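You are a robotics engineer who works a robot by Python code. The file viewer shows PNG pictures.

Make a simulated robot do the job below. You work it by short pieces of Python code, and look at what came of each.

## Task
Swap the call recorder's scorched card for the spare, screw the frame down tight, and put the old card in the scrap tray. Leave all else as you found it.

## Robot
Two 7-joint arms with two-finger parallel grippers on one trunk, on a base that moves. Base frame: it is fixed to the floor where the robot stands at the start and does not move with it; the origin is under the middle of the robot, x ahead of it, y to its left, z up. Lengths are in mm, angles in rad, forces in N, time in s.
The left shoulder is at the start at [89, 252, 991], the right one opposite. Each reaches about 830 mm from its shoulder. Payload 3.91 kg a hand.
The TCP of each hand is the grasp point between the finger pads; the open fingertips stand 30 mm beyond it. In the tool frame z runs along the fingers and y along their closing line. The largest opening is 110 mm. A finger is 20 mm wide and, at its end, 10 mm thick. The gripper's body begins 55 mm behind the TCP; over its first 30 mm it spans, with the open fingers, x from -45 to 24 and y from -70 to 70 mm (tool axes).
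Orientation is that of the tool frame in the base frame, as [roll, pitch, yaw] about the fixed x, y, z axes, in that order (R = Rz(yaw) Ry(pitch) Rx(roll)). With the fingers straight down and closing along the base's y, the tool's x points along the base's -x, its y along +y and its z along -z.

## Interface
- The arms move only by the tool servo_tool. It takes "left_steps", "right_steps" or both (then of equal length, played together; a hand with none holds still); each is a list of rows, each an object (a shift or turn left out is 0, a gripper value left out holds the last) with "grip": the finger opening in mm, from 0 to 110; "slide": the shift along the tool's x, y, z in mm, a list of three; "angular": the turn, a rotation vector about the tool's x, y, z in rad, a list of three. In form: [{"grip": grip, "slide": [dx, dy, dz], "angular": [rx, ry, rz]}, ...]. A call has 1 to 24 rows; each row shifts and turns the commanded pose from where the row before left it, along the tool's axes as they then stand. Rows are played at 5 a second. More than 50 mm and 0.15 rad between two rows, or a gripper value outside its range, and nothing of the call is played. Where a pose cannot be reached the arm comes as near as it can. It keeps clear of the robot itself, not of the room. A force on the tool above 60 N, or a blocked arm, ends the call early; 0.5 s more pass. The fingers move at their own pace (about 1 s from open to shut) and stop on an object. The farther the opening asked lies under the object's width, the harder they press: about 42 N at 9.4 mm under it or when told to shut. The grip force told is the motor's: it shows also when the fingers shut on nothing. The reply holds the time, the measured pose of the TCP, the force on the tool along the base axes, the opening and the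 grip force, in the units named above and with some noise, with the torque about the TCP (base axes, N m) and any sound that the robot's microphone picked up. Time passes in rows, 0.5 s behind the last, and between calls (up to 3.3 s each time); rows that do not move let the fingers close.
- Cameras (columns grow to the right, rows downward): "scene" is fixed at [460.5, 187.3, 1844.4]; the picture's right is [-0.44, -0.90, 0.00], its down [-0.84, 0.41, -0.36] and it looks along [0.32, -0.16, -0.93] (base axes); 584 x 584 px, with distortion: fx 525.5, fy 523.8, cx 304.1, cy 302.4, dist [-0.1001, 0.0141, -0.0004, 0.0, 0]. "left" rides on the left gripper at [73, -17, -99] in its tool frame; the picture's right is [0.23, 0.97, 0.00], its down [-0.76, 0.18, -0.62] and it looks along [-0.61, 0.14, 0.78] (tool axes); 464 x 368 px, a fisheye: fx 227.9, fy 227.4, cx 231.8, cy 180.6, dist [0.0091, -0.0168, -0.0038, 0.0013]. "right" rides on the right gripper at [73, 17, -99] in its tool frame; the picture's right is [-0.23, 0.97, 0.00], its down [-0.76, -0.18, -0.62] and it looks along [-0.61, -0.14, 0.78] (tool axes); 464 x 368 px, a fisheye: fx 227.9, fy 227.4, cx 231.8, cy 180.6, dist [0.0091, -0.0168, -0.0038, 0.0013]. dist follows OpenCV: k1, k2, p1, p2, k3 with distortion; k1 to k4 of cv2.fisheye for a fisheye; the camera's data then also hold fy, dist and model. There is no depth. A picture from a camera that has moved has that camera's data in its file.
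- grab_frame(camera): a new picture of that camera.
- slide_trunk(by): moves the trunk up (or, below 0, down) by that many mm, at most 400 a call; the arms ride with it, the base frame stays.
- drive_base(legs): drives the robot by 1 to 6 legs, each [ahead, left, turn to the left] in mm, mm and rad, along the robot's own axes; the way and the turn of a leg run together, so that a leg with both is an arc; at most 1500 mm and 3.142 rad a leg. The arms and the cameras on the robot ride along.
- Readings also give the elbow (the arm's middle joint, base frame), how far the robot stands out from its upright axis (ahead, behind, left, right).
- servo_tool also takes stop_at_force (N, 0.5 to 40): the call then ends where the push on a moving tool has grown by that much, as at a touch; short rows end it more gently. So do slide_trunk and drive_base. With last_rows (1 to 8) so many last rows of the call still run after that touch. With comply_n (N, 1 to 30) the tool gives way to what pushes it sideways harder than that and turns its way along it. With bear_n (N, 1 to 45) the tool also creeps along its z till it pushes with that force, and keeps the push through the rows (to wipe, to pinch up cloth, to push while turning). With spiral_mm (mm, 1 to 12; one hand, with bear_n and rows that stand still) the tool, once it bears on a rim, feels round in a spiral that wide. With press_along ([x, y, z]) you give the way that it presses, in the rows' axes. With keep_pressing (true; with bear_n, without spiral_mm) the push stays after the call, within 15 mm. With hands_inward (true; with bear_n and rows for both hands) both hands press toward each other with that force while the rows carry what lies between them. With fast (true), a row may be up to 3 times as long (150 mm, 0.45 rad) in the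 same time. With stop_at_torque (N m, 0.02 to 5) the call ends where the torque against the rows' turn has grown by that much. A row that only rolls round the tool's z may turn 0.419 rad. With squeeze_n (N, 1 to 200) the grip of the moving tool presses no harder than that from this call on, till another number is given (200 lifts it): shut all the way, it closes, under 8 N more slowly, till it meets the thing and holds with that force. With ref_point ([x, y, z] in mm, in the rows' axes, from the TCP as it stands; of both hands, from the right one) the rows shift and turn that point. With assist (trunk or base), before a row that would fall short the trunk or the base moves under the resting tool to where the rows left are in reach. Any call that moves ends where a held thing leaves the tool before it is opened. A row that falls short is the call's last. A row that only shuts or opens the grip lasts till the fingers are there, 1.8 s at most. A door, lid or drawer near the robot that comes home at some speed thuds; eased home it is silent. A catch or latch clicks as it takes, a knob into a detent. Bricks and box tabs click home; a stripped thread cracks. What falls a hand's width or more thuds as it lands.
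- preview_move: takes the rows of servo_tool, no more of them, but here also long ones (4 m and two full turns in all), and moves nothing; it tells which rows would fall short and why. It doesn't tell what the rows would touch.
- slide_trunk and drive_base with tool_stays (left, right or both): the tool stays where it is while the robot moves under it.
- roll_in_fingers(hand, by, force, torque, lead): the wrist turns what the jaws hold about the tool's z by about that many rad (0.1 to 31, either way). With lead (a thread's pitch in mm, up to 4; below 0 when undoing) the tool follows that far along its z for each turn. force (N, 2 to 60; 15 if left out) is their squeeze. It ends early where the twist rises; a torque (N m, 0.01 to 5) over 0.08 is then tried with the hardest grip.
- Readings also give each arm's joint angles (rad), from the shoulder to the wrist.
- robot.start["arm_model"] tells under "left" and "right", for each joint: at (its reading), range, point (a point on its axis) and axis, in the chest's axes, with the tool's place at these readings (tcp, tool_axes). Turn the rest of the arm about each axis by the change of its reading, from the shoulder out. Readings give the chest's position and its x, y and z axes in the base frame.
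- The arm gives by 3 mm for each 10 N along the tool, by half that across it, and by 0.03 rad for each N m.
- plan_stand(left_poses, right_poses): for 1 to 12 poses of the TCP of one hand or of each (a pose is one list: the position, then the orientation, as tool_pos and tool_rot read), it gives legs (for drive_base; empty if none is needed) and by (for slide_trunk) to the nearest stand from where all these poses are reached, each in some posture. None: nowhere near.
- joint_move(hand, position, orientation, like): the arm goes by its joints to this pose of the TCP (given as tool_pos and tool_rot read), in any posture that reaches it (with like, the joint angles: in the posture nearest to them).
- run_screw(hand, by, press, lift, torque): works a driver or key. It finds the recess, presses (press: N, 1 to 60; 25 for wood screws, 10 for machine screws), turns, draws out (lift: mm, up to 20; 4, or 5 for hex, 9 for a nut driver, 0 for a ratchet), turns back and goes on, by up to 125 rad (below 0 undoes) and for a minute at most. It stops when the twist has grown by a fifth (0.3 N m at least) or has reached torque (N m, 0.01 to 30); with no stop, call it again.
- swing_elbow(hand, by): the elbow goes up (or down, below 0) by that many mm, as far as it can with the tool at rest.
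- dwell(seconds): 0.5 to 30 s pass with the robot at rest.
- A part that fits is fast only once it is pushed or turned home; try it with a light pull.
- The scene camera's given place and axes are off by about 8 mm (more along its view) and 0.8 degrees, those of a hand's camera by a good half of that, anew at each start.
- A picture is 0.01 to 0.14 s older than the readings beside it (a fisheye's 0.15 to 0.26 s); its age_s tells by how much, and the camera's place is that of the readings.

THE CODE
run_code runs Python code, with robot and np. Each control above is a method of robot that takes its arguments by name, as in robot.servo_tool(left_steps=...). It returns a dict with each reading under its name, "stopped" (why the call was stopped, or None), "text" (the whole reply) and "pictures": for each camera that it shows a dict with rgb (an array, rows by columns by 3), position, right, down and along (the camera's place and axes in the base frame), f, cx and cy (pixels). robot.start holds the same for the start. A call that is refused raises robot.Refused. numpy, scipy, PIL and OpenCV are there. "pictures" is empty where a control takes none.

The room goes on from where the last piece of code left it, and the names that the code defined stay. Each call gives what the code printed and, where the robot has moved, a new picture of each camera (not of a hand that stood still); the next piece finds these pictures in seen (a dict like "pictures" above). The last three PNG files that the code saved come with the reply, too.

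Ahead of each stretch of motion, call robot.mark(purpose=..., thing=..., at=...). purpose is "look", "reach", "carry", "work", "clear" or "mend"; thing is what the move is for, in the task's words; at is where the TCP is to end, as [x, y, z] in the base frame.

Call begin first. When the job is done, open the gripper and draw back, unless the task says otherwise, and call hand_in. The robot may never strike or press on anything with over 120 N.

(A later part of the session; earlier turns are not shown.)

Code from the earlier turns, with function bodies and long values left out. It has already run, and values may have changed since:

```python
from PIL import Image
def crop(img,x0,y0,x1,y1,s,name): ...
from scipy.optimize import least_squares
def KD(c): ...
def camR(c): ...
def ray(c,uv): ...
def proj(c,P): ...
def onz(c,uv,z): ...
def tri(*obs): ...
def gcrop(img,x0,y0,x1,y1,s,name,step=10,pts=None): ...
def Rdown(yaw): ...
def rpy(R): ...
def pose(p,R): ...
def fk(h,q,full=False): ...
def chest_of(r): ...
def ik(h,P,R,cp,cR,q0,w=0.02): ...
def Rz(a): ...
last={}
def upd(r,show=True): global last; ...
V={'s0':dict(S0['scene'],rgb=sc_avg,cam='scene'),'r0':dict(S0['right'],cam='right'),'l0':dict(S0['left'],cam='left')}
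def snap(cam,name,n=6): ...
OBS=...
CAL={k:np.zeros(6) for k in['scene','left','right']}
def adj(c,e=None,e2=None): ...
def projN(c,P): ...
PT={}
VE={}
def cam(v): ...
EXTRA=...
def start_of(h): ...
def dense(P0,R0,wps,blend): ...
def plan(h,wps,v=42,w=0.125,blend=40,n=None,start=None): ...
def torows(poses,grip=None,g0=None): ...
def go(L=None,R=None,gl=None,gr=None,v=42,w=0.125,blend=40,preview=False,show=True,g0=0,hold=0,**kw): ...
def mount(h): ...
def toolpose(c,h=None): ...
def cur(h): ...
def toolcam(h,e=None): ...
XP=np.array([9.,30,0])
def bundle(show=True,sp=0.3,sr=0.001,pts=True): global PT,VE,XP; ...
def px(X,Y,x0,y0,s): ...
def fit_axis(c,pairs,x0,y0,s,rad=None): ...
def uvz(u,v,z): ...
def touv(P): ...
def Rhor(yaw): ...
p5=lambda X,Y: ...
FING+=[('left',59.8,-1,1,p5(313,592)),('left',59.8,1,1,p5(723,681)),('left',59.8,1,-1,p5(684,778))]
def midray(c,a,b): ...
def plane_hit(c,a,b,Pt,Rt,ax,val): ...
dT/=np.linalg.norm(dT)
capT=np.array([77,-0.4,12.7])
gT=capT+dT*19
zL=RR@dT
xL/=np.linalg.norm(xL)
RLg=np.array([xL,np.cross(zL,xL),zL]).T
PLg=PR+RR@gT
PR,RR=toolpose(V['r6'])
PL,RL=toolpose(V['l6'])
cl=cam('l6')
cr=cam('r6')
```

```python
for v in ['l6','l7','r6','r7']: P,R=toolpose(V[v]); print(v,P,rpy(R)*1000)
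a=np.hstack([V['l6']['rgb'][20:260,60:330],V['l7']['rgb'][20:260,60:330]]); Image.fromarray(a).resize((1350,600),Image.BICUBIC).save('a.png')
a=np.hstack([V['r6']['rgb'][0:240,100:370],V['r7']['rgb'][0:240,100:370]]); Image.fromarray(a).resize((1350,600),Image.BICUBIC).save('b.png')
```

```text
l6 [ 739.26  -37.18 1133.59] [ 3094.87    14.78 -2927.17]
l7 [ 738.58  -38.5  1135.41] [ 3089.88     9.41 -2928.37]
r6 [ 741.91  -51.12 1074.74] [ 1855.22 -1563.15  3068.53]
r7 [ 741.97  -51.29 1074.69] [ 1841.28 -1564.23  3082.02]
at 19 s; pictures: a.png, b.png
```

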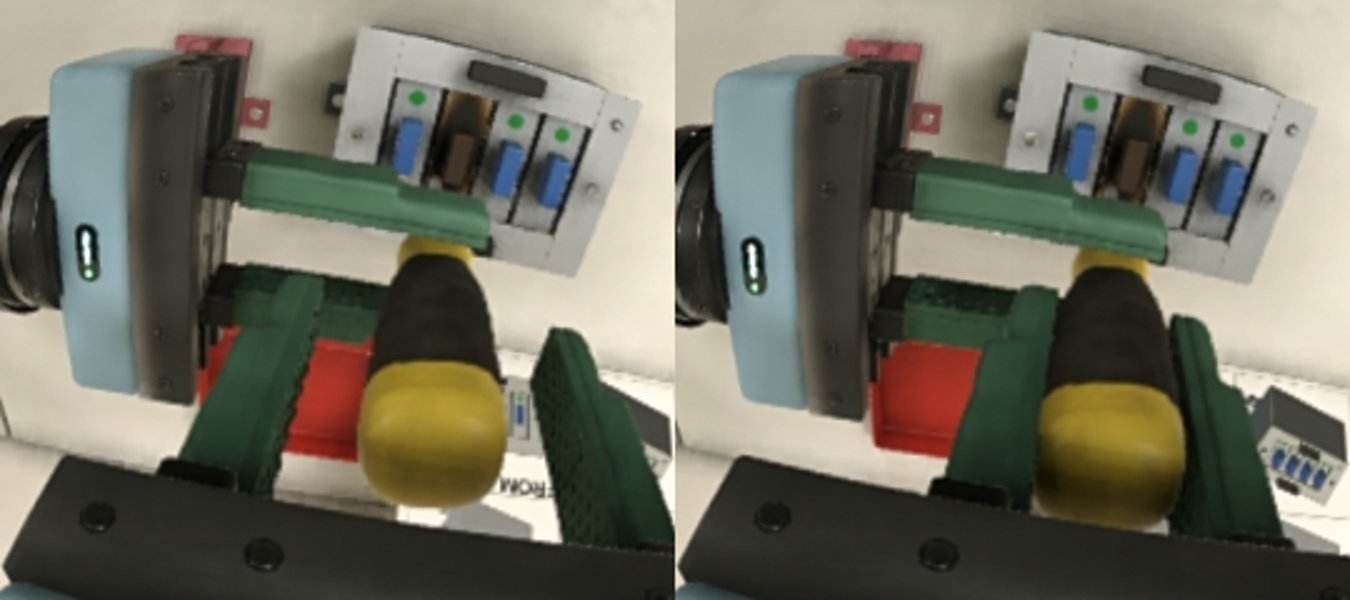

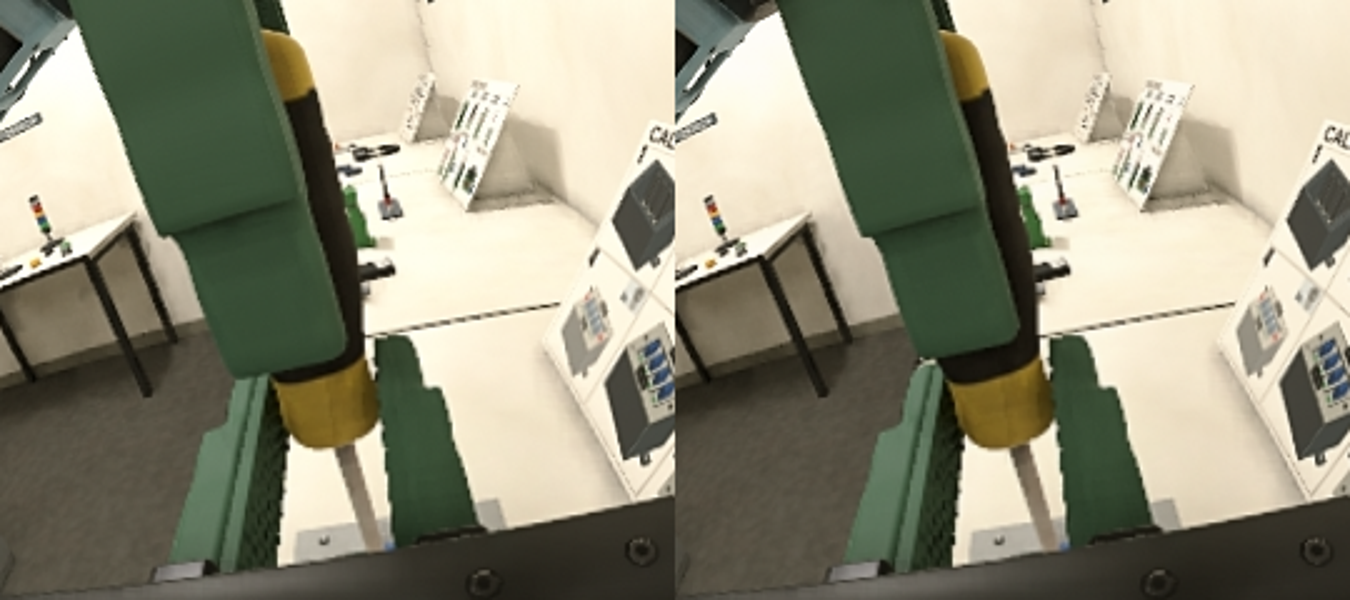

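```python
_snap=snap
def snap2(cams,tag,n=6,wait=True):
    if wait: upd(robot.dwell(seconds=0.5),False)
    for cm in cams: _snap(cm,cm[0]+tag,n)
PR,RR=cur('right')
Pback=PR-RR[:,2]*85
robot.mark(purpose='clear',thing='screwdriver',at=[float(x) for x in Pback])
r=upd(robot.servo_tool(right_steps=[{'grip':44}]),False)
r=go(R=[(Pback,RR)],v=30)
_snap('right','r8a')
snap2(['right','left'],'8')
for v in ['r8a','r8']: print(toolpose(V[v])[0])
print(np.abs(V['r8a']['rgb'].astype(int)-V['r8']['rgb']).mean(), last['left_grip_width'],last['left_mean force'])
gcrop(V['r8']['rgb'],120,0,340,250,4.5,'a.png')
gcrop(V['l8']['rgb'],120,0,340,250,4.5,'b.png')
```

```text
right n 5 pos [ 759.78 -133.17 1077.02] err [0.02 1.24 2.18] rot err mrad [ 0.47 -0.44  0.21] F [-0.1, 0.4, -0.8] T [0.01, 0.03, -0.02] grip 44.5 0.0 q [1.618, 1.028, -1.302, 1.861, -0.202, 0.771, -1.59]
stopped: None | t 21.5 | extra: ["right joints allow a turn about the tool's z of: [5.411, -2.094]"]
[ 759.78 -133.17 1077.02]
[ 759.66 -132.89 1077.  ]
2.5546269833833084 28.7 [-0.07, 0.26, -0.06]
at 22 s; pictures: scene, right, a.png, b.png
```

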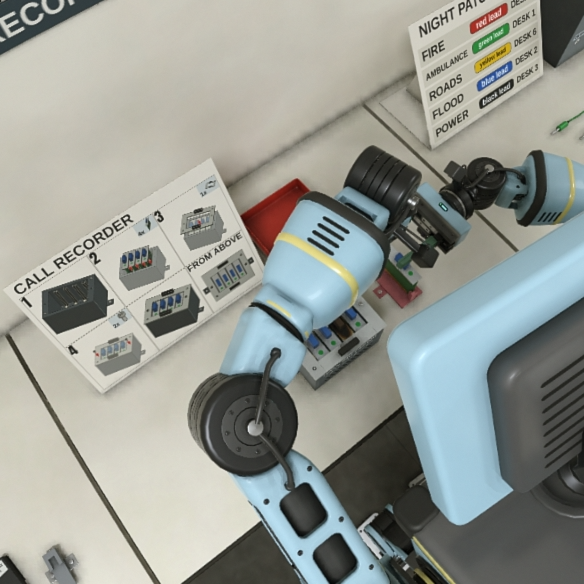

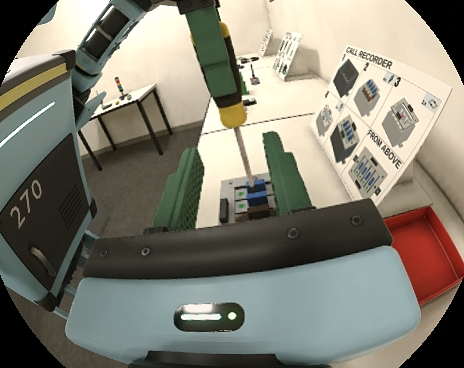

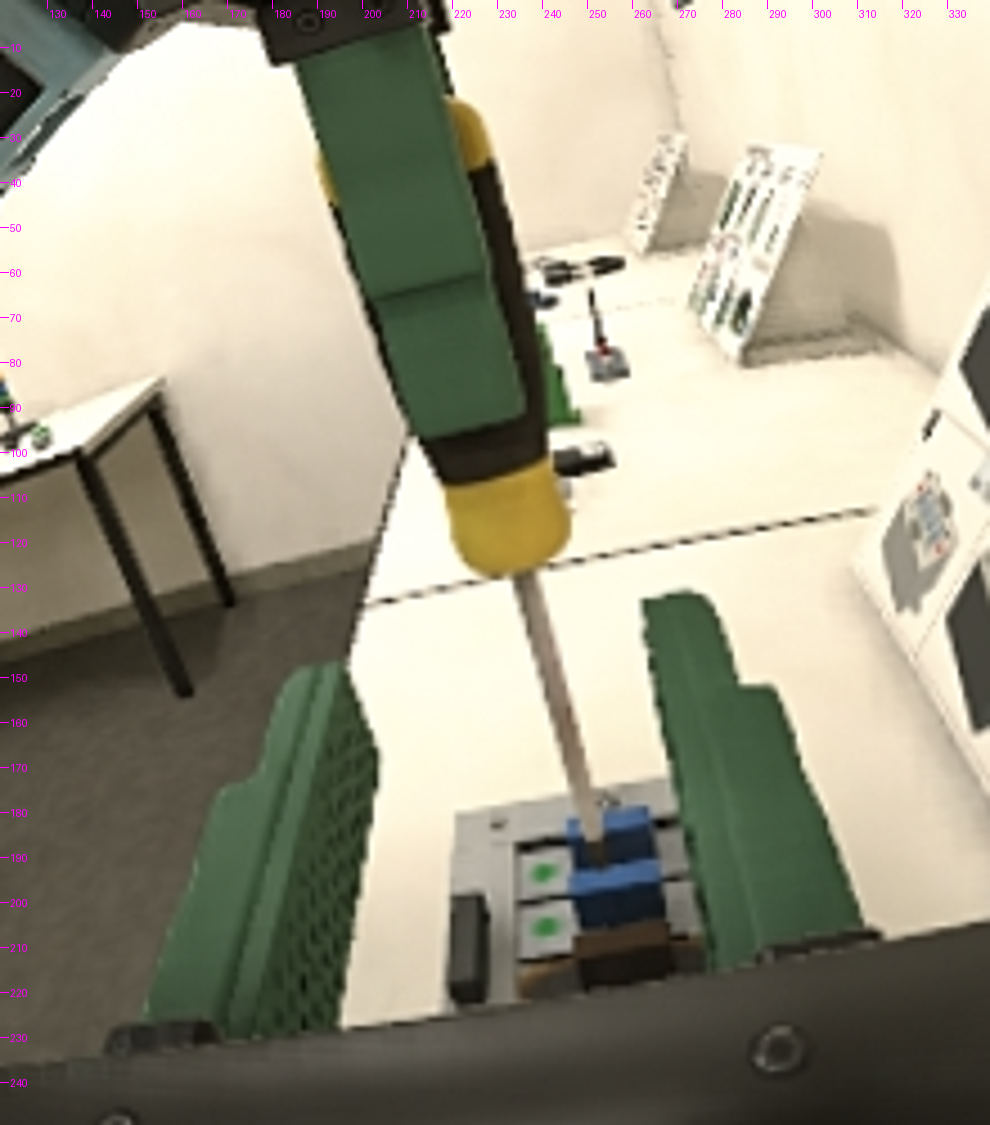

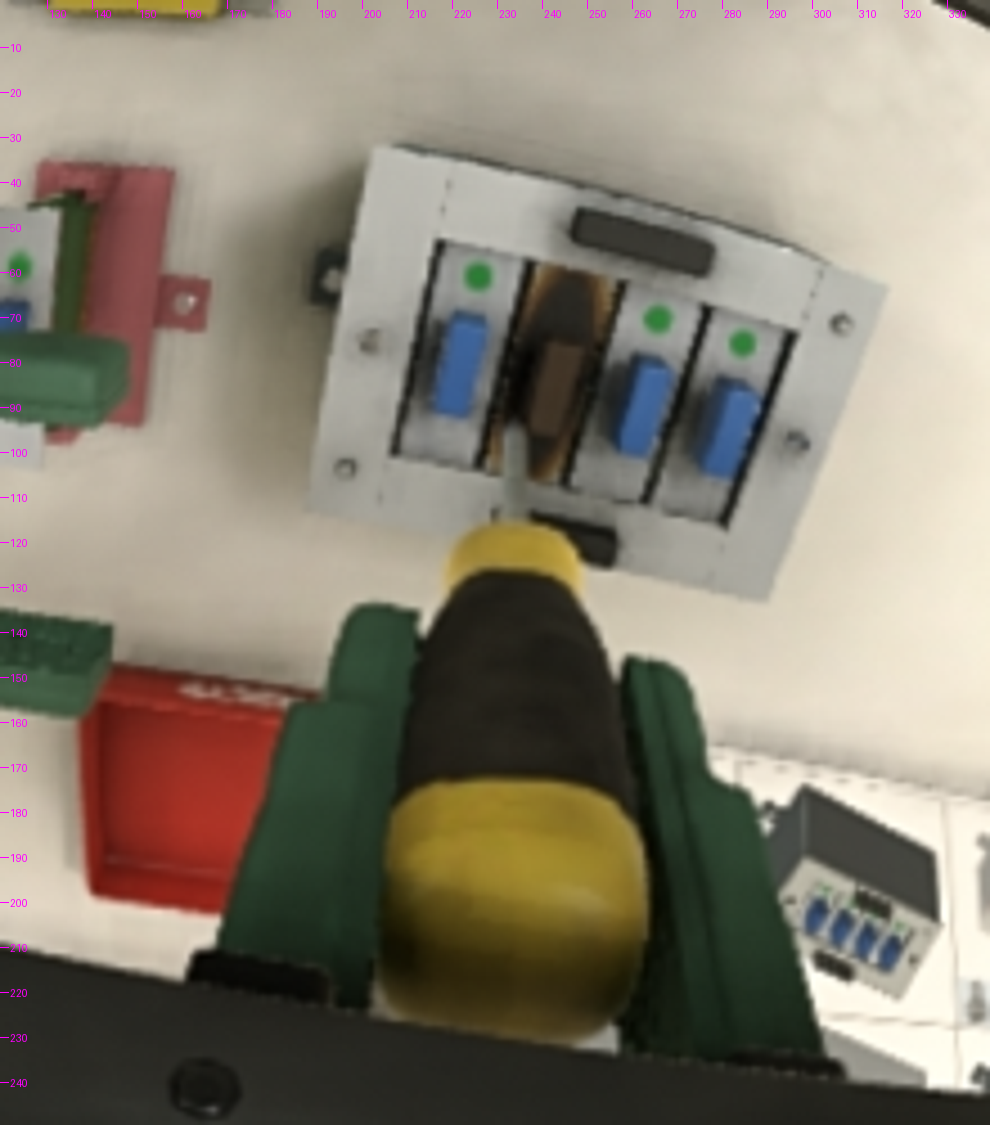

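```python
def cent(v,uv,kind='green',r=5):
    im=V[v]['rgb'].astype(float); x,y=int(round(uv[0])),int(round(uv[1])); w=im[y-r:y+r+1,x-r:x+r+1]
    if kind=='green': s=w[...,1]-(w[...,0]+w[...,2])/2
    elif kind=='dark': s=-w.sum(2)
    elif kind=='blue': s=w[...,2]-w[...,0]
    yy,xx=np.mgrid[y-r:y+r+1,x-r:x+r+1]; m=np.hypot(xx-uv[0],yy-uv[1])<=r+.3
    s=s-(s[m].min()*.65+s[m].max()*.35); s=np.clip(s,0,None)*m
    return (float((s*xx).sum()/s.sum()),float((s*yy).sum()/s.sum()))
OBS['r8']=dict(led1=p5(543,873),led2=p5(545,927),pinL=p5(498,824))
OBS['l8']=dict(led4=p5(478,276),led2=p5(657,319),led1=p5(742,343),pinL=p5(841,323),pinR=p5(345,467),screwL=p5(797,441),screwR=p5(370,342),pinktab=p5(186,302),ledspare=p5(20,266),pinkcorner=p5(175,170))
OBS['r6']=dict(pinL=p5(493,972))
for v in ['r5','l6','r3']: OBS.pop(v)
for v in OBS:
    for n in OBS[v]:
        if n.startswith('led'): OBS[v][n]=cent(v,OBS[v][n],r=4 if v in('s0','r0','r1','l0','l1') else 5)
STALE={'r1':2,'l1':2,'r2':5,'l5':4}
import inspect
def bundle(show=True,sp=0.3,sr=0.001,pts=True,views_show=None):
    global PT,VE,XP
    names=[n for n in sorted({n for o in OBS.values() for n in o}) if sum(n in o for o in OBS.values())>=2]
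    views=list(OBS); cams=['scene','left','right']
    P0=[PT[n] if n in PT else tri(*[(adj(V[v]),OBS[v][n]) for v in views if n in OBS[v]])[0] for n in names]
    x0=np.r_[np.concatenate([CAL[k] for k in cams]),XP,np.ravel([VE.get(v,np.zeros(6)) for v in views]),np.ravel(P0)]; o=21+6*len(views)
    idx={v:[names.index(n) for n in OBS[v] if n in names] for v in views}; uv={v:np.array([OBS[v][n] for n in OBS[v] if n in names]).reshape(-1,2) for v in views}
    sg={v:np.array([[.2 if n.startswith(('led','hole')) else .5]*2 for n in OBS[v] if n in names]).reshape(-1,2) for v in views}
    def f(x,rep=False):
        cal={k:x[6*i:6*i+6] for i,k in enumerate(cams)}; xp=x[18:21]; ve=x[21:o].reshape(-1,6); P=x[o:].reshape(-1,3)
        res=[cal['scene']/[5,5,8,.009,.009,.009],cal['left']/[3,3,4,.006,.006,.006],cal['right']/[3,3,4,.006,.006,.006],(xp-[9,30,0])/[2,1,.7]]; cs={}
        tc={h:toolcam(h,cal[h]) for h in['left','right']}
        e=np.array([projN(tc[h],[sx*xp[0],sy*(w/2+xp[2]),xp[1]])[0]-p for h,w,sy,sx,p in FING]); res.append(e.ravel()/0.6)
        if rep: print('fingers',xp,np.abs(e).max())
        for i,v in enumerate(views):
            s=0.01 if V[v]['cam']=='scene' else 1
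            res.append(ve[i]/(np.array([STALE.get(v,sp)]*3+[sr*(5 if v in STALE else 1)]*3)*s))
            cs[v]=adj(V[v],cal[V[v]['cam']],ve[i])
            if len(idx[v]):
                e=projN(cs[v],P[idx[v]])-uv[v]; res.append((e/sg[v]).ravel())
                if rep and (views_show is None or v in views_show): print(v,'rms %.2f'%np.sqrt((e**2).mean()),'worst',names[idx[v][np.abs(e).max(1).argmax()]],np.abs(e).max().round(2),'ve',ve[i][:3],ve[i][3:]*1000)
        for g in EXTRA: res.append(np.ravel(g(dict(zip(names,P)),cal,cs)))
        return np.concatenate(res)
    s=least_squares(f,x0,loss='soft_l1',f_scale=2,x_scale='jac',max_nfev=25)
    x=s.x
    for i,k in enumerate(cams): CAL[k]=x[6*i:6*i+6].copy()
    XP=x[18:21].copy(); VE=dict(zip(views,x[21:o].reshape(-1,6))); PT=dict(zip(names,x[o:].reshape(-1,3)))
    if show:
        f(x,True); sd=np.sqrt(np.diag(np.linalg.inv(s.jac.T@s.jac)))
        for i,k in enumerate(cams): print(k,CAL[k][:3],CAL[k][3:]*1000,'sd',sd[6*i:6*i+3],sd[6*i+3:6*i+6]*1000)
        for n,d in zip(names,sd[o:].reshape(-1,3)):
            if pts is True or n in pts: print(n,PT[n],'uv',touv(PT[n])[:2],'sd',d)
bundle()
gcrop(V['r8']['rgb'],225,160,280,215,18,'a.png',step=5)
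gcrop(V['l8']['rgb'],190,60,260,125,15,'b.png',step=5)
```

```text
fingers [ 9.53 28.35  0.86] 0.6694576029395307
s0 rms 0.14 worst pinkcorner 0.37 ve [ 0. -0. -0.] [-0. -0.  0.]
r0 rms 0.22 worst tabL 0.51 ve [-0.01 -0.08 -0.03] [-0.44  0.15 -0.26]
l0 rms 0.13 worst pinkcorner 0.26 ve [ 0.08 -0.04  0.09] [-0.3  -0.56  0.05]
r1 rms 0.17 worst pinR 0.58 ve [-0.44  0.56  0.95] [ 2.13  1.97 -3.16]
l1 rms 0.14 worst pinktab 0.3 ve [-1.53  0.55  1.28] [-2.43  2.82 -2.44]
r2 rms 0.04 worst tip 0.06 ve [-0.93  0.04 -1.18] [0.09 0.53 0.93]
l5 rms 0.13 worst screwL 0.39 ve [0.2  0.57 2.05] [-0.07 -0.97 -0.76]
r4 rms 0.02 worst drvhole 0.02 ve [ 0.01  0.01 -0.  ] [ 0.02 -0.02  0.  ]
r8 rms 0.12 worst pinL 0.18 ve [ 0.04 -0.03 -0.03] [-0.11 -0.14 -0.12]
l8 rms 0.13 worst pinR 0.35 ve [-0.11  0.16 -0.04] [0.59 0.5  0.15]
r6 rms 0.20 worst pinL 0.27 ve [ 0.02 -0.04 -0.05] [-0.23 -0.12 -0.  ]
scene [ 1.42 -2.29 10.04] [10.96 -4.42 -5.31] sd [3.1  3.16 3.  ] [3.2  3.18 2.36]
left [-0.14 -1.88 -5.72] [ 1.26 -1.96 -3.8 ] sd [0.4  0.76 0.91] [2.77 1.97 1.83]
right [  1.22  -0.38 -11.16] [-0.96 -7.47 -1.48] sd [0.46 0.77 1.02] [2.43 2.28 2.4 ]
boxtabL [711.98  95.17 803.24] uv [480.11 102.54] sd [1.19 1.   1.9 ]
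boxtabR [752.39 -92.44 803.27] uv [480.52 -89.37] sd [1.6  1.24 1.93]
drvhole [ 885.74 -355.97  830.24] uv [ 556.   -374.91] sd [0.77 0.7  2.83]
holeL [ 653.3  -201.08  808.01] uv [ 360.96 -174.97] sd [0.75 0.81 1.16]
holeR [ 660.44 -235.89  808.06] uv [ 360.68 -210.5 ] sd [0.77 0.85 1.17]
led1 [695.76  39.98 900.38] uv [452.73  51.94] sd [0.56 0.68 0.7 ]
led2 [702.11  10.71 900.47] uv [452.84  22.  ] sd [0.53 0.64 0.71]
led4 [714.61 -47.8  900.36] uv [452.87 -37.84] sd [0.54 0.59 0.7 ]
ledspare [ 766.69 -196.2   887.58] uv [ 472.87 -193.84] sd [0.68 0.72 1.29]
pinL [672.45  64.5  905.05] uv [435.05  80.78] sd [0.64 0.82 1.04]
pinR [792.04 -61.3  902.93] uv [525.79 -67.18] sd [1.03 0.75 2.35]
pinkcorner [ 730.92 -172.58  802.84] uv [ 442.82 -163.27] sd [0.96 0.99 1.89]
pinktab [ 783.85 -148.73  802.34] uv [ 499.55 -150.98] sd [1.14 1.   2.42]
pinktabR [ 803.01 -230.54  802.99] uv [ 501.23 -234.99] sd [2.44 1.49 3.72]
screwL [716.47  73.92 904.83] uv [480.07  80.82] sd [0.72 0.76 1.09]
screwR [747.78 -70.61 904.86] uv [480.56 -67.06] sd [0.75 0.74 1.12]
tabL [ 645.82 -172.14  802.58] uv [ 359.67 -145.1 ] sd [1.03 1.05 1.64]
tabR [ 666.38 -266.09  802.54] uv [ 360.2  -241.28] sd [1.13 1.19 1.68]
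tip [1071.55 -317.78  804.1 ] uv [ 745.69 -376.3 ] sd [2.24 1.17 3.46]
at 22 s; pictures: a.png, b.png
```

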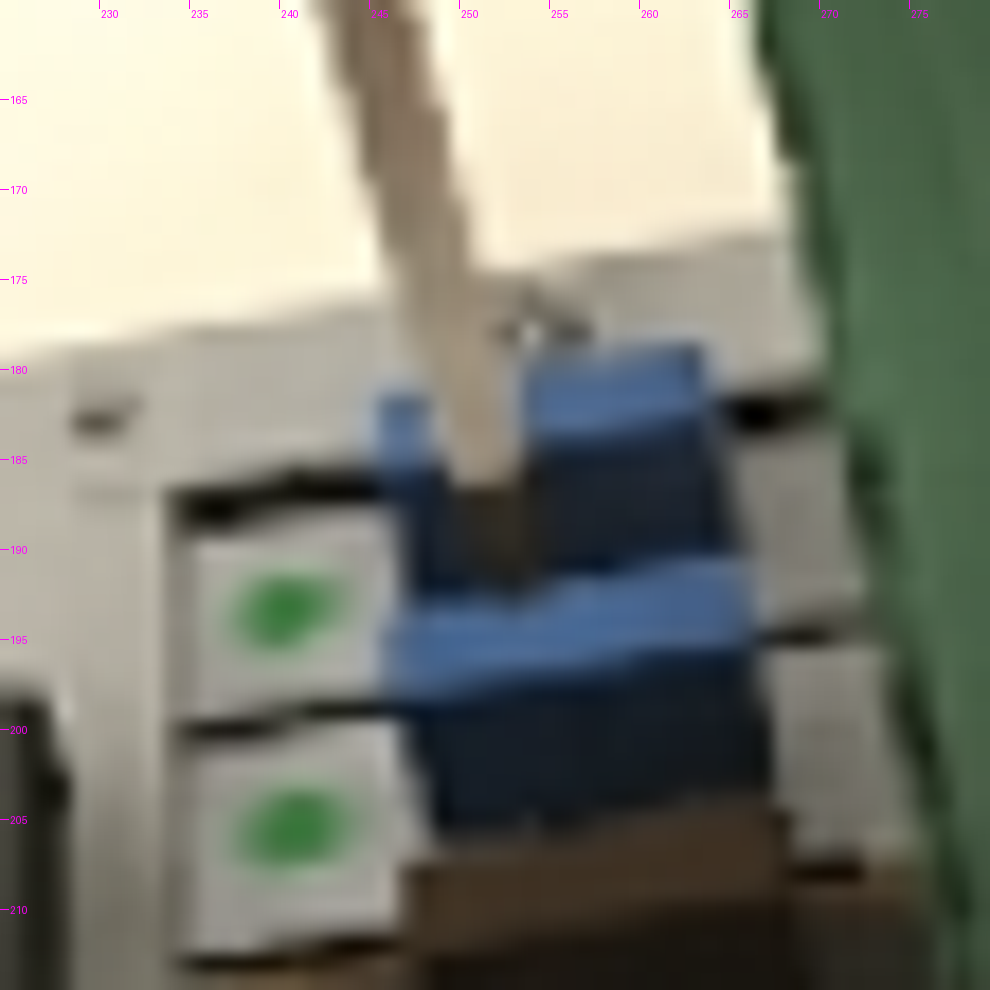

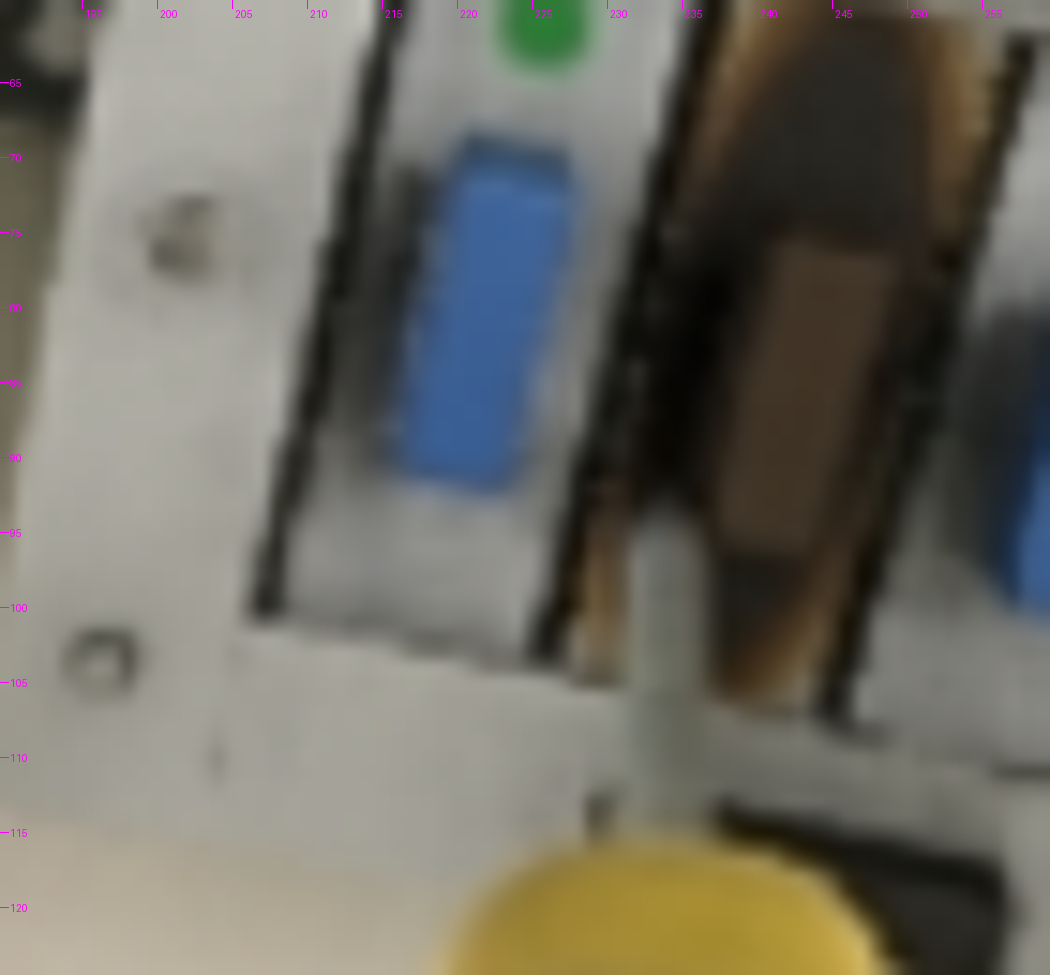

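```python
PL,RL=toolpose(V['l8']); cl=cam('l8'); cr=cam('r8')
o,d1=ray(cl,(234,95)); _,d2=ray(cl,(233.9,114)); nrm=np.cross(d1,d2); nrm/=np.linalg.norm(nrm)
for n,uv in [('tip',(253,193.2)),('band',(251.6,186.7)),('shaft',(245.3,162)),('shaft0',p5(526,580)),('collar',p5(511,525))]:
    o2,d=ray(cr,uv); X=o2+d*((o-o2)@nrm)/(d@nrm); print(n,RL.T@(X-PL),projN(cl,X))
    if n=='tip': TIP=RL.T@(X-PL)
```

```text
tip [ -0.27   2.17 171.93] [[234.01  92.94]]
band [ -0.52   2.14 160.29] [[234.    95.86]]
shaft [ -0.42   1.83 120.78] [[233.94 106.9 ]]
shaft0 [-0.2   1.47 76.48] [[233.84 124.14]]
collar [-0.11  1.34 62.22] [[233.8  131.29]]
at 22 s; pictures: none, as the robot has not moved
```

```python
psi=float(np.arctan2(-(PT['screwL']-PT['screwR'])[0],(PT['screwL']-PT['screwR'])[1])); print(psi, np.arctan2(-(PT['led1']-PT['led4'])[0],(PT['led1']-PT['led4'])[1]))
psi=0.2125
U=np.array([np.cos(psi),np.sin(psi),0]); W=np.array([-np.sin(psi),np.cos(psi),0]); Rd=Rdown(psi)
sR=PT['screwR'].copy(); sL=PT['screwL'].copy()
Lt=np.array([sR[0],sR[1],916.])-Rd@TIP
Rwait=uvz(465,-290,1020)
go(L=[(Lt,Rd)],R=[(Rwait,Rd)],gr=24,preview=True)
robot.mark(purpose='carry',thing='screwdriver',at=[float(x) for x in Lt])
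r=go(L=[(Lt,Rd)],R=[(Rwait,Rd)],gr=24)
snap2(['left','right'],'9')
gcrop(V['l9']['rgb'],200,60,270,125,15,'a.png',step=5)
q=projN(cam('r9'),sR)[0].astype(int); gcrop(V['r9']['rgb'],q[0]-35,max(0,q[1]-30),q[0]+35,q[1]+35,15,'b.png',step=5)
```

```text
0.2133243531629837 0.2115294452854103
19 rows; every row is in reach
left n 19 pos [ 747.97  -72.56 1086.93] err [-0.    0.23 -0.99] rot err mrad [0.41 1.16 3.28] F [0.0, 0.1, 0.1] T [0.01, -0.01, 0.03] grip 28.7 41.9 q [2.407, -0.007, -1.717, 1.325, -1.15, 1.532, -1.836]
right n 19 pos [ 778.82 -292.58 1016.4 ] err [-0.68 -1.98 -3.6 ] rot err mrad [ 1.75  6.69 -1.08] F [0.4, 0.9, -0.3] T [0.02, 0.03, -0.02] grip 24.3 0.0 q [2.112, 1.014, -1.531, 1.946, -1.468, 1.669, -2.21]
stopped: None | t 26.2 | extra: ["left joints allow a turn about the tool's z of: [1.222, -4.014]", "right joints allow a turn about the tool's z of: [5.236, -0.698]"]
at 27 s; pictures: scene, right, left, a.png, b.png
```

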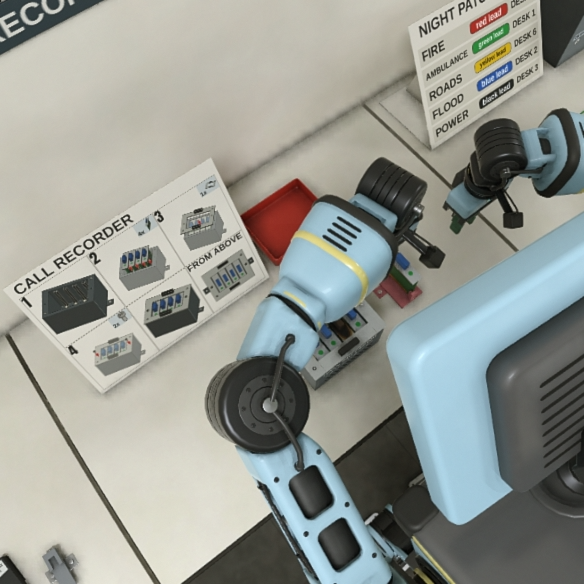

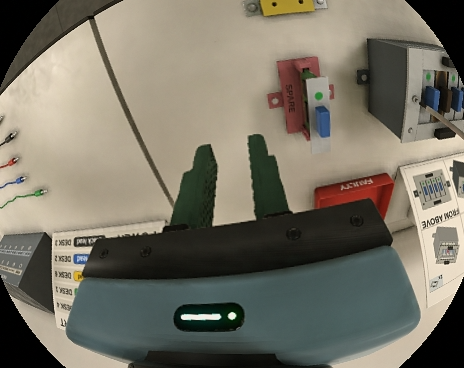

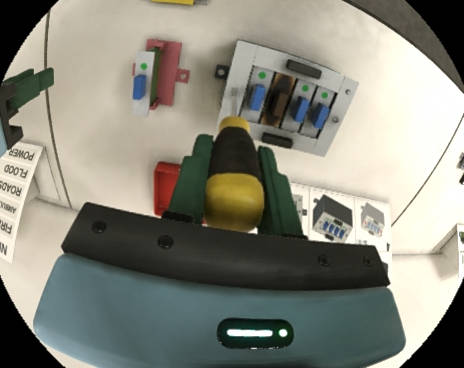

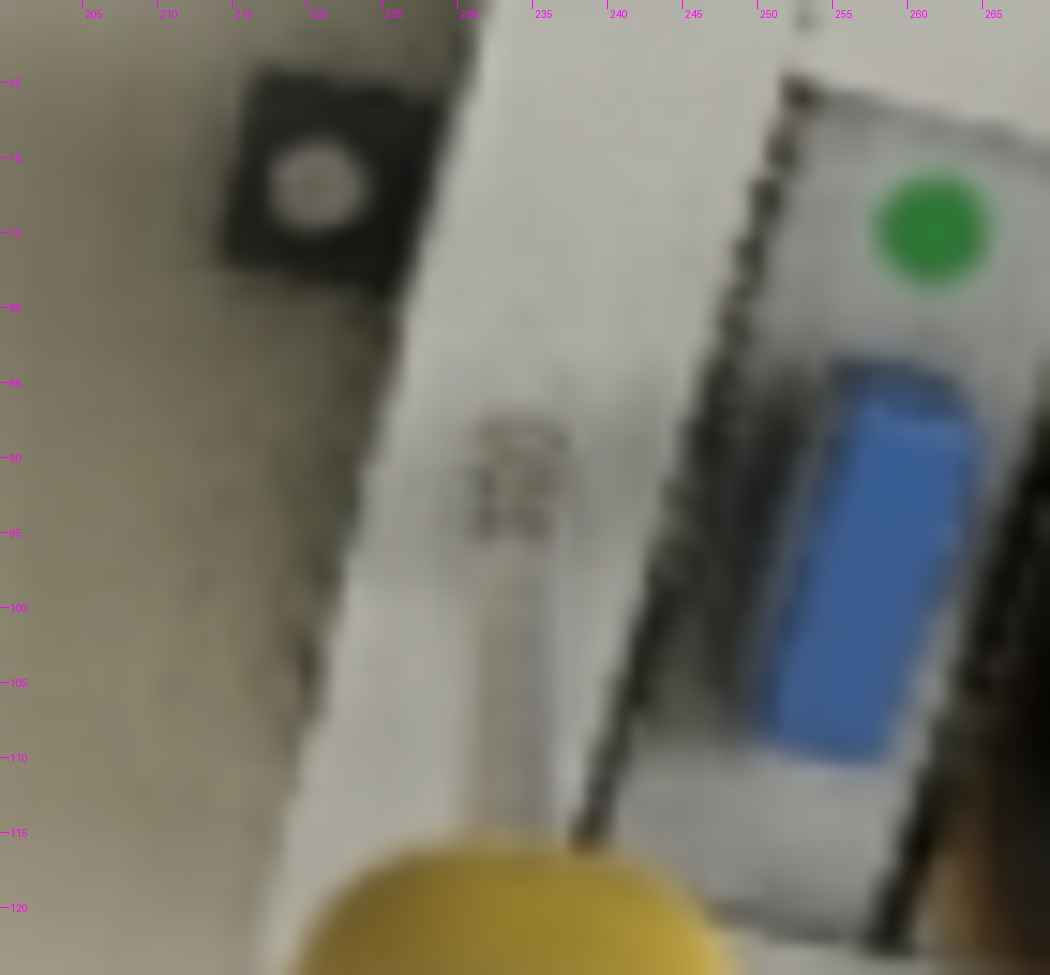

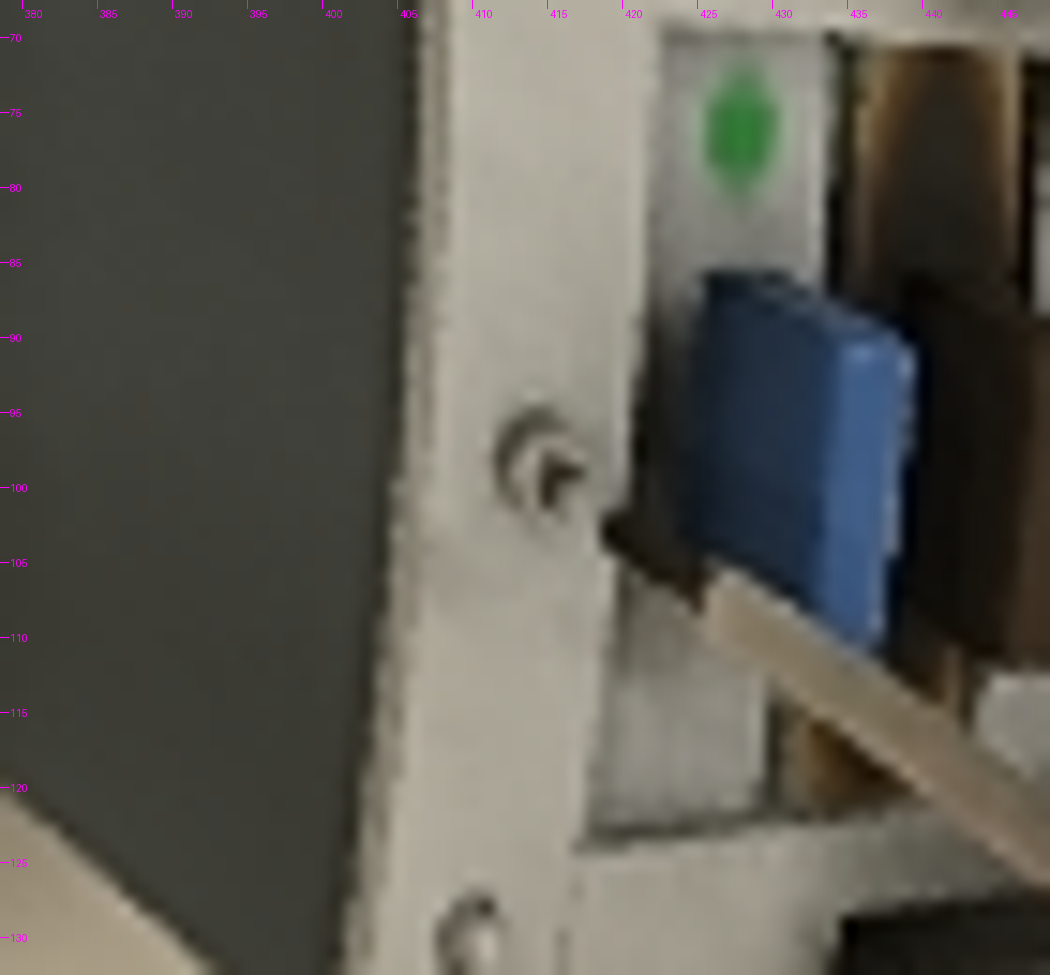

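```python
def auto(v,names,r=5,kind='green'):
    c=adj(V[v]); o=OBS.setdefault(v,{})
    for n in names:
        q=projN(c,PT[n])[0]; q2=cent(v,q,kind,r); q2=cent(v,q2,kind,r); o[n]=q2; print(v,n,np.array(q2),np.array(q2)-q)
auto('l9',['led1','led2','led4','ledspare'],6)
auto('r9',['led4','ledspare'],6)
OBS['l9'].update(boxtabR=(220.7,71.9),screwR=(234,91.3))
OBS['r9'].update(screwR=(415.2,99.0),pinR=(409.8,130.3))
bundle(pts=['screwR','screwL','led4','ledspare','pinR','pinL','holeL','holeR'],views_show=['l9','r9'])
PL,RL=toolpose(V['l9']); cl=cam('l9'); cr=cam('r9'); T=PL+RL@TIP
print('tip',T,projN(cr,T),projN(cl,T)); print('screw',projN(cr,PT['screwR']),projN(cl,PT['screwR']))
print('tip from right view at same height',onz(cr,(418.7,102.5),T[2]))
```

```text
l9 led1 [324.22  94.6 ] [ 0.01 -0.72]
l9 led2 [304.94  87.87] [ 0.07 -0.68]
l9 led4 [261.76  74.81] [-0.12 -0.64]
l9 ledspare [143.4   65.76] [-0.02 -0.31]
r9 led4 [427.96  76.27] [-0.49 -0.76]
r9 ledspare [318.37  95.47] [-0.58 -0.56]
fingers [ 9.51 27.88  0.83] 0.687164263368004
l9 rms 0.22 worst screwR 0.66 ve [0.14 0.05 0.03] [ 0.21 -0.4  -0.49]
r9 rms 0.26 worst screwR 0.59 ve [0.07 0.06 0.02] [ 0.19 -0.12 -0.13]
scene [ 1.84 -2.48  8.94] [10.54 -4.71 -5.42] sd [3.09 3.13 2.82] [3.14 3.18 2.21]
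left [-0.15 -1.48 -5.94] [ 2.03 -2.09 -2.9 ] sd [0.37 0.71 0.79] [2.6  1.83 1.6 ]
right [  1.33   0.11 -11.4 ] [ 0.3  -8.26 -0.81] sd [0.42 0.66 0.82] [2.1  2.06 1.94]
holeL [ 652.92 -201.33  807.81] uv [ 360.1  -176.04] sd [0.67 0.69 1.08]
holeR [ 660.07 -236.17  807.85] uv [ 359.73 -211.59] sd [0.69 0.73 1.09]
led4 [714.3  -47.99 900.17] uv [452.43 -39.09] sd [0.47 0.5  0.65]
ledspare [ 766.5  -196.55  887.2 ] uv [ 472.13 -195.32] sd [0.56 0.45 1.  ]
pinL [672.12  64.52 904.96] uv [434.94  79.79] sd [0.59 0.76 1.02]
pinR [791.47 -61.27 904.35] uv [525.07 -68.35] sd [0.69 0.67 1.18]
screwL [715.98  73.81 905.68] uv [479.76  79.62] sd [0.68 0.72 0.96]
screwR [747.66 -70.35 905.88] uv [480.33 -67.98] sd [0.61 0.6  0.94]
tip [747.57 -70.34 915.11] [[419.06 101.52]] [[234.35  92.58]]
screw [[414.61  98.77]] [[234.25  90.64]]
tip from right view at same height [748.91 -70.53 915.11]
at 27 s; pictures: none, as the robot has not moved
```

```python
robot.mark(purpose='work',thing='frame screw (right)',at=[747.9,-72.4,1080])
r=upd(robot.run_screw(hand='left',by=-19,press=14,lift=4,torque=3))
snap2(['left','right'],'10')
PL,RL=toolpose(V['l10']); print(PL,rpy(RL),'tip',PL+RL@TIP)
gcrop(V['l10']['rgb'],200,60,270,125,15,'a.png',step=5)
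gcrop(V['r10']['rgb'],379,68,449,133,15,'b.png',step=5)
```

```text
time_s: 82.0
left_tool_pos: [745.6, -68.7, 1084.2]
left_tool_rot: [-3.136, -0.003, 1.595]
left_wrist_force: [-0.2, -0.5, -0.1]
left_torque: [-0.03, 0.03, 0.0]
left_grip_width: 28.7
left_finger_force: 41.9
left_joint angles: [2.529, -0.024, -1.901, 1.347, -0.974, 1.4, 2.62]
left_elbow: [567.0, 177.7, 1311.0]
right_tool_pos: [779.2, -292.3, 1018.2]
right_tool_rot: [3.139, -0.003, -2.93]
right_wrist_force: [-0.3, 1.1, 0.0]
right_torque: [-0.04, -0.03, 0.03]
right_grip_width: 24.3
right_finger_force: 0.2
right_joint angles: [2.108, 1.014, -1.531, 1.946, -1.47, 1.667, -2.21]
right_elbow: [623.8, -558.9, 1177.0]
trunk travel left (down, up): [-415.0, 99.0]
robot x, y, heading: [263.8, -105.2, 0.206]
stands out: [537.0, 284.0, 313.0, 587.0]
chest position: [305.3, -94.6, 1163.5]
chest axes: [[0.8868, 0.1848, -0.4236], [-0.204, 0.979, 0.0], [0.4147, 0.0864, 0.9058]]
turned: -9.303
[ 745.    -68.02 1083.83] [-3.14  0.    1.6 ] tip [746.27 -68.31 911.9 ]
at 83 s; pictures: scene, left, a.png, b.png
```

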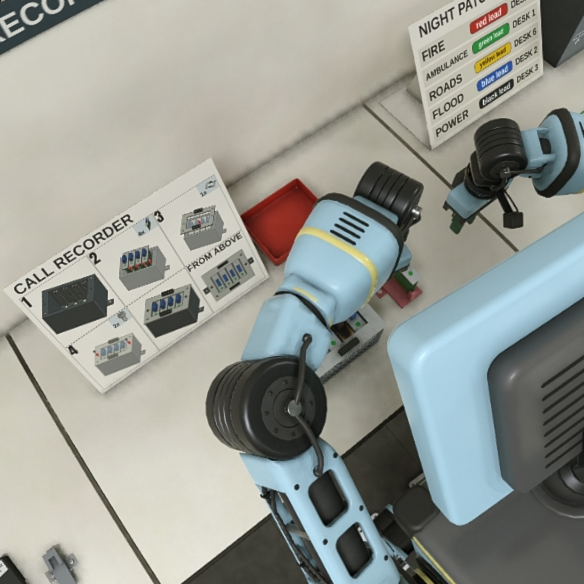

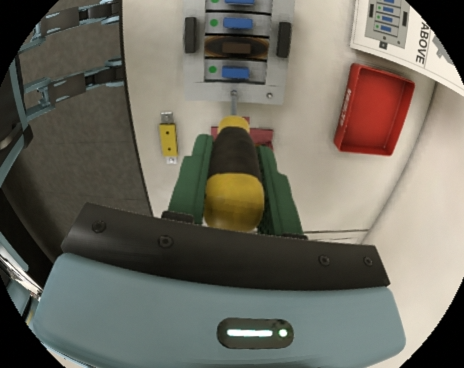

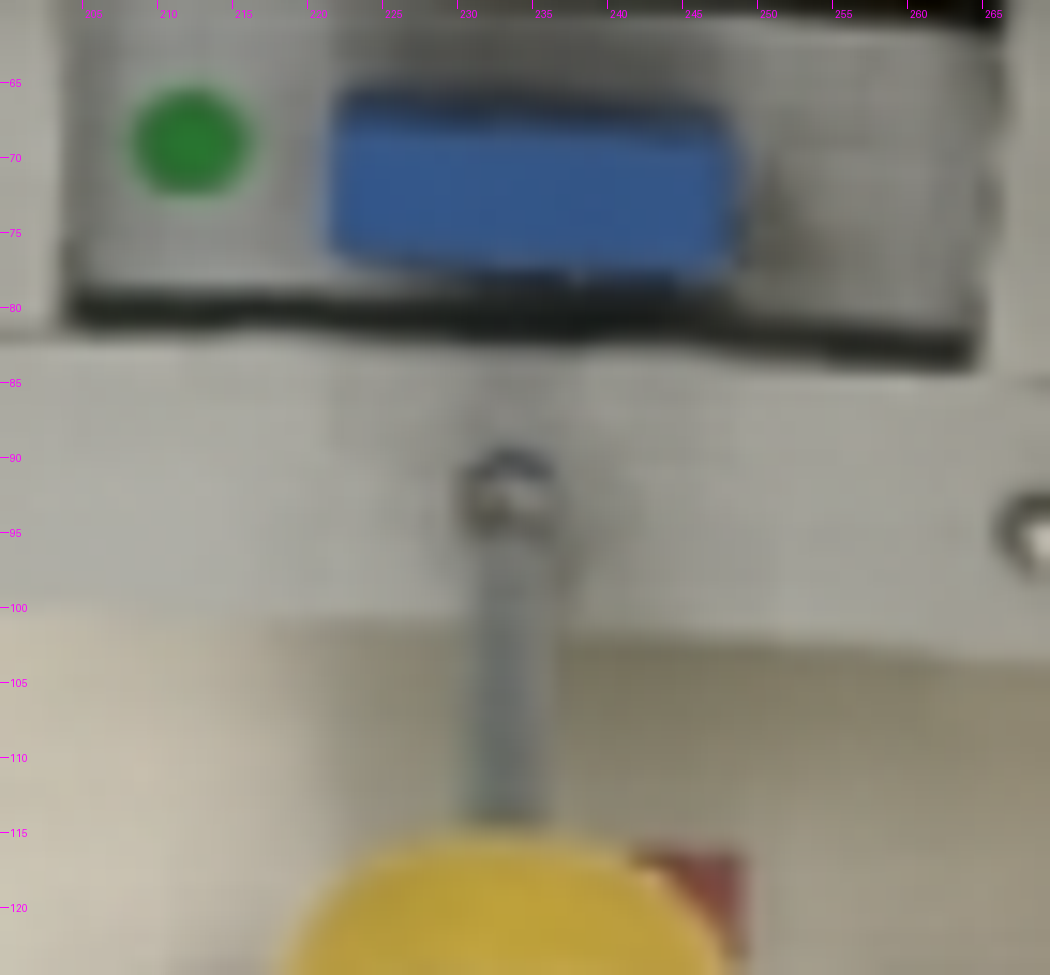

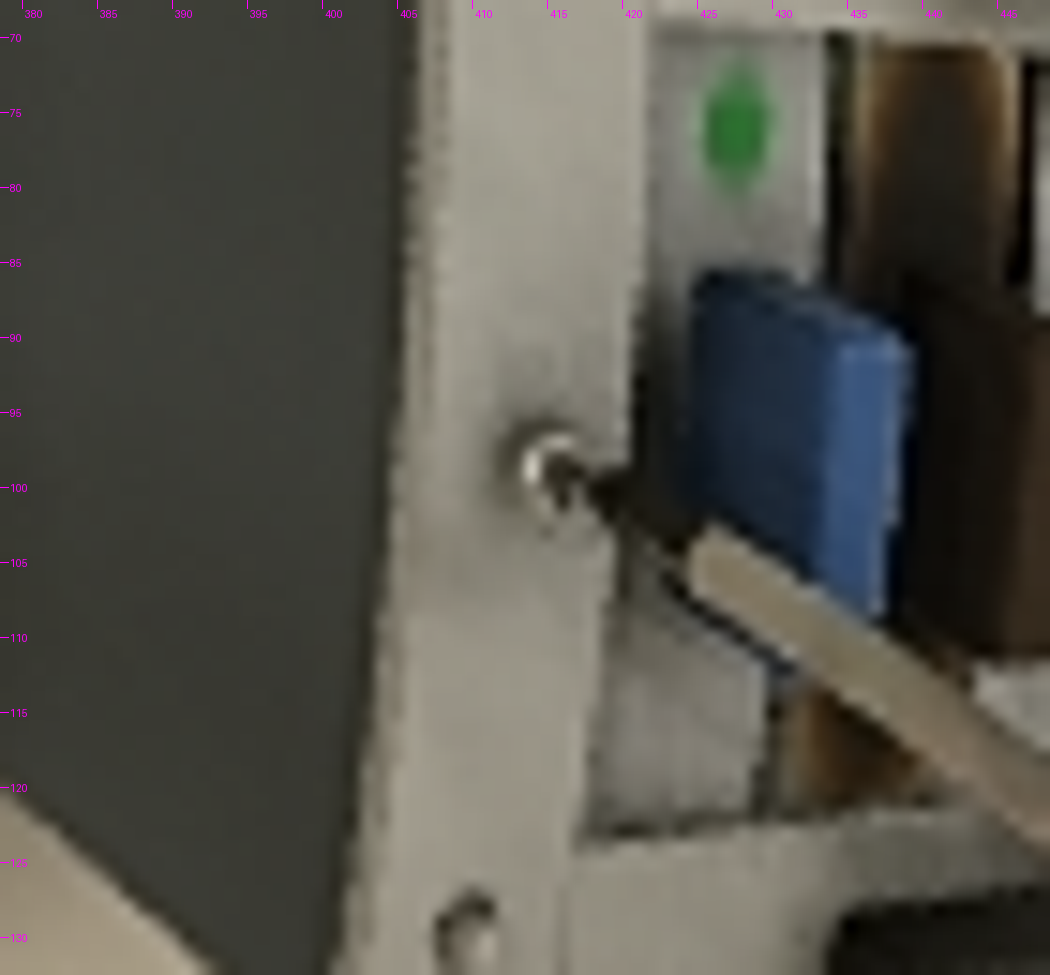

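```python
auto('l10',['led1','led2','led4'],6) if False else None
c=adj(V['l10'])
for n in ['led1','led2','led4','pinR','holeL','holeR','tabL','tabR']: print(n,projN(c,PT[n]))
gcrop(V['l10']['rgb'],150,0,310,170,6.5,'a.png')
gcrop(V['l9']['rgb'],215,30,365,160,7,'b.png')
```

```text
led1 [[215.48  -0.62]]
led2 [[214.66  22.61]]
led4 [[213.41  69.55]]
pinR [[270.05  95.47]]
holeL [[168.22 132.66]]
holeR [[169.87 148.74]]
tabL [[166.87 117.07]]
tabR [[171.82 160.19]]
at 83 s; pictures: a.png, b.png
```

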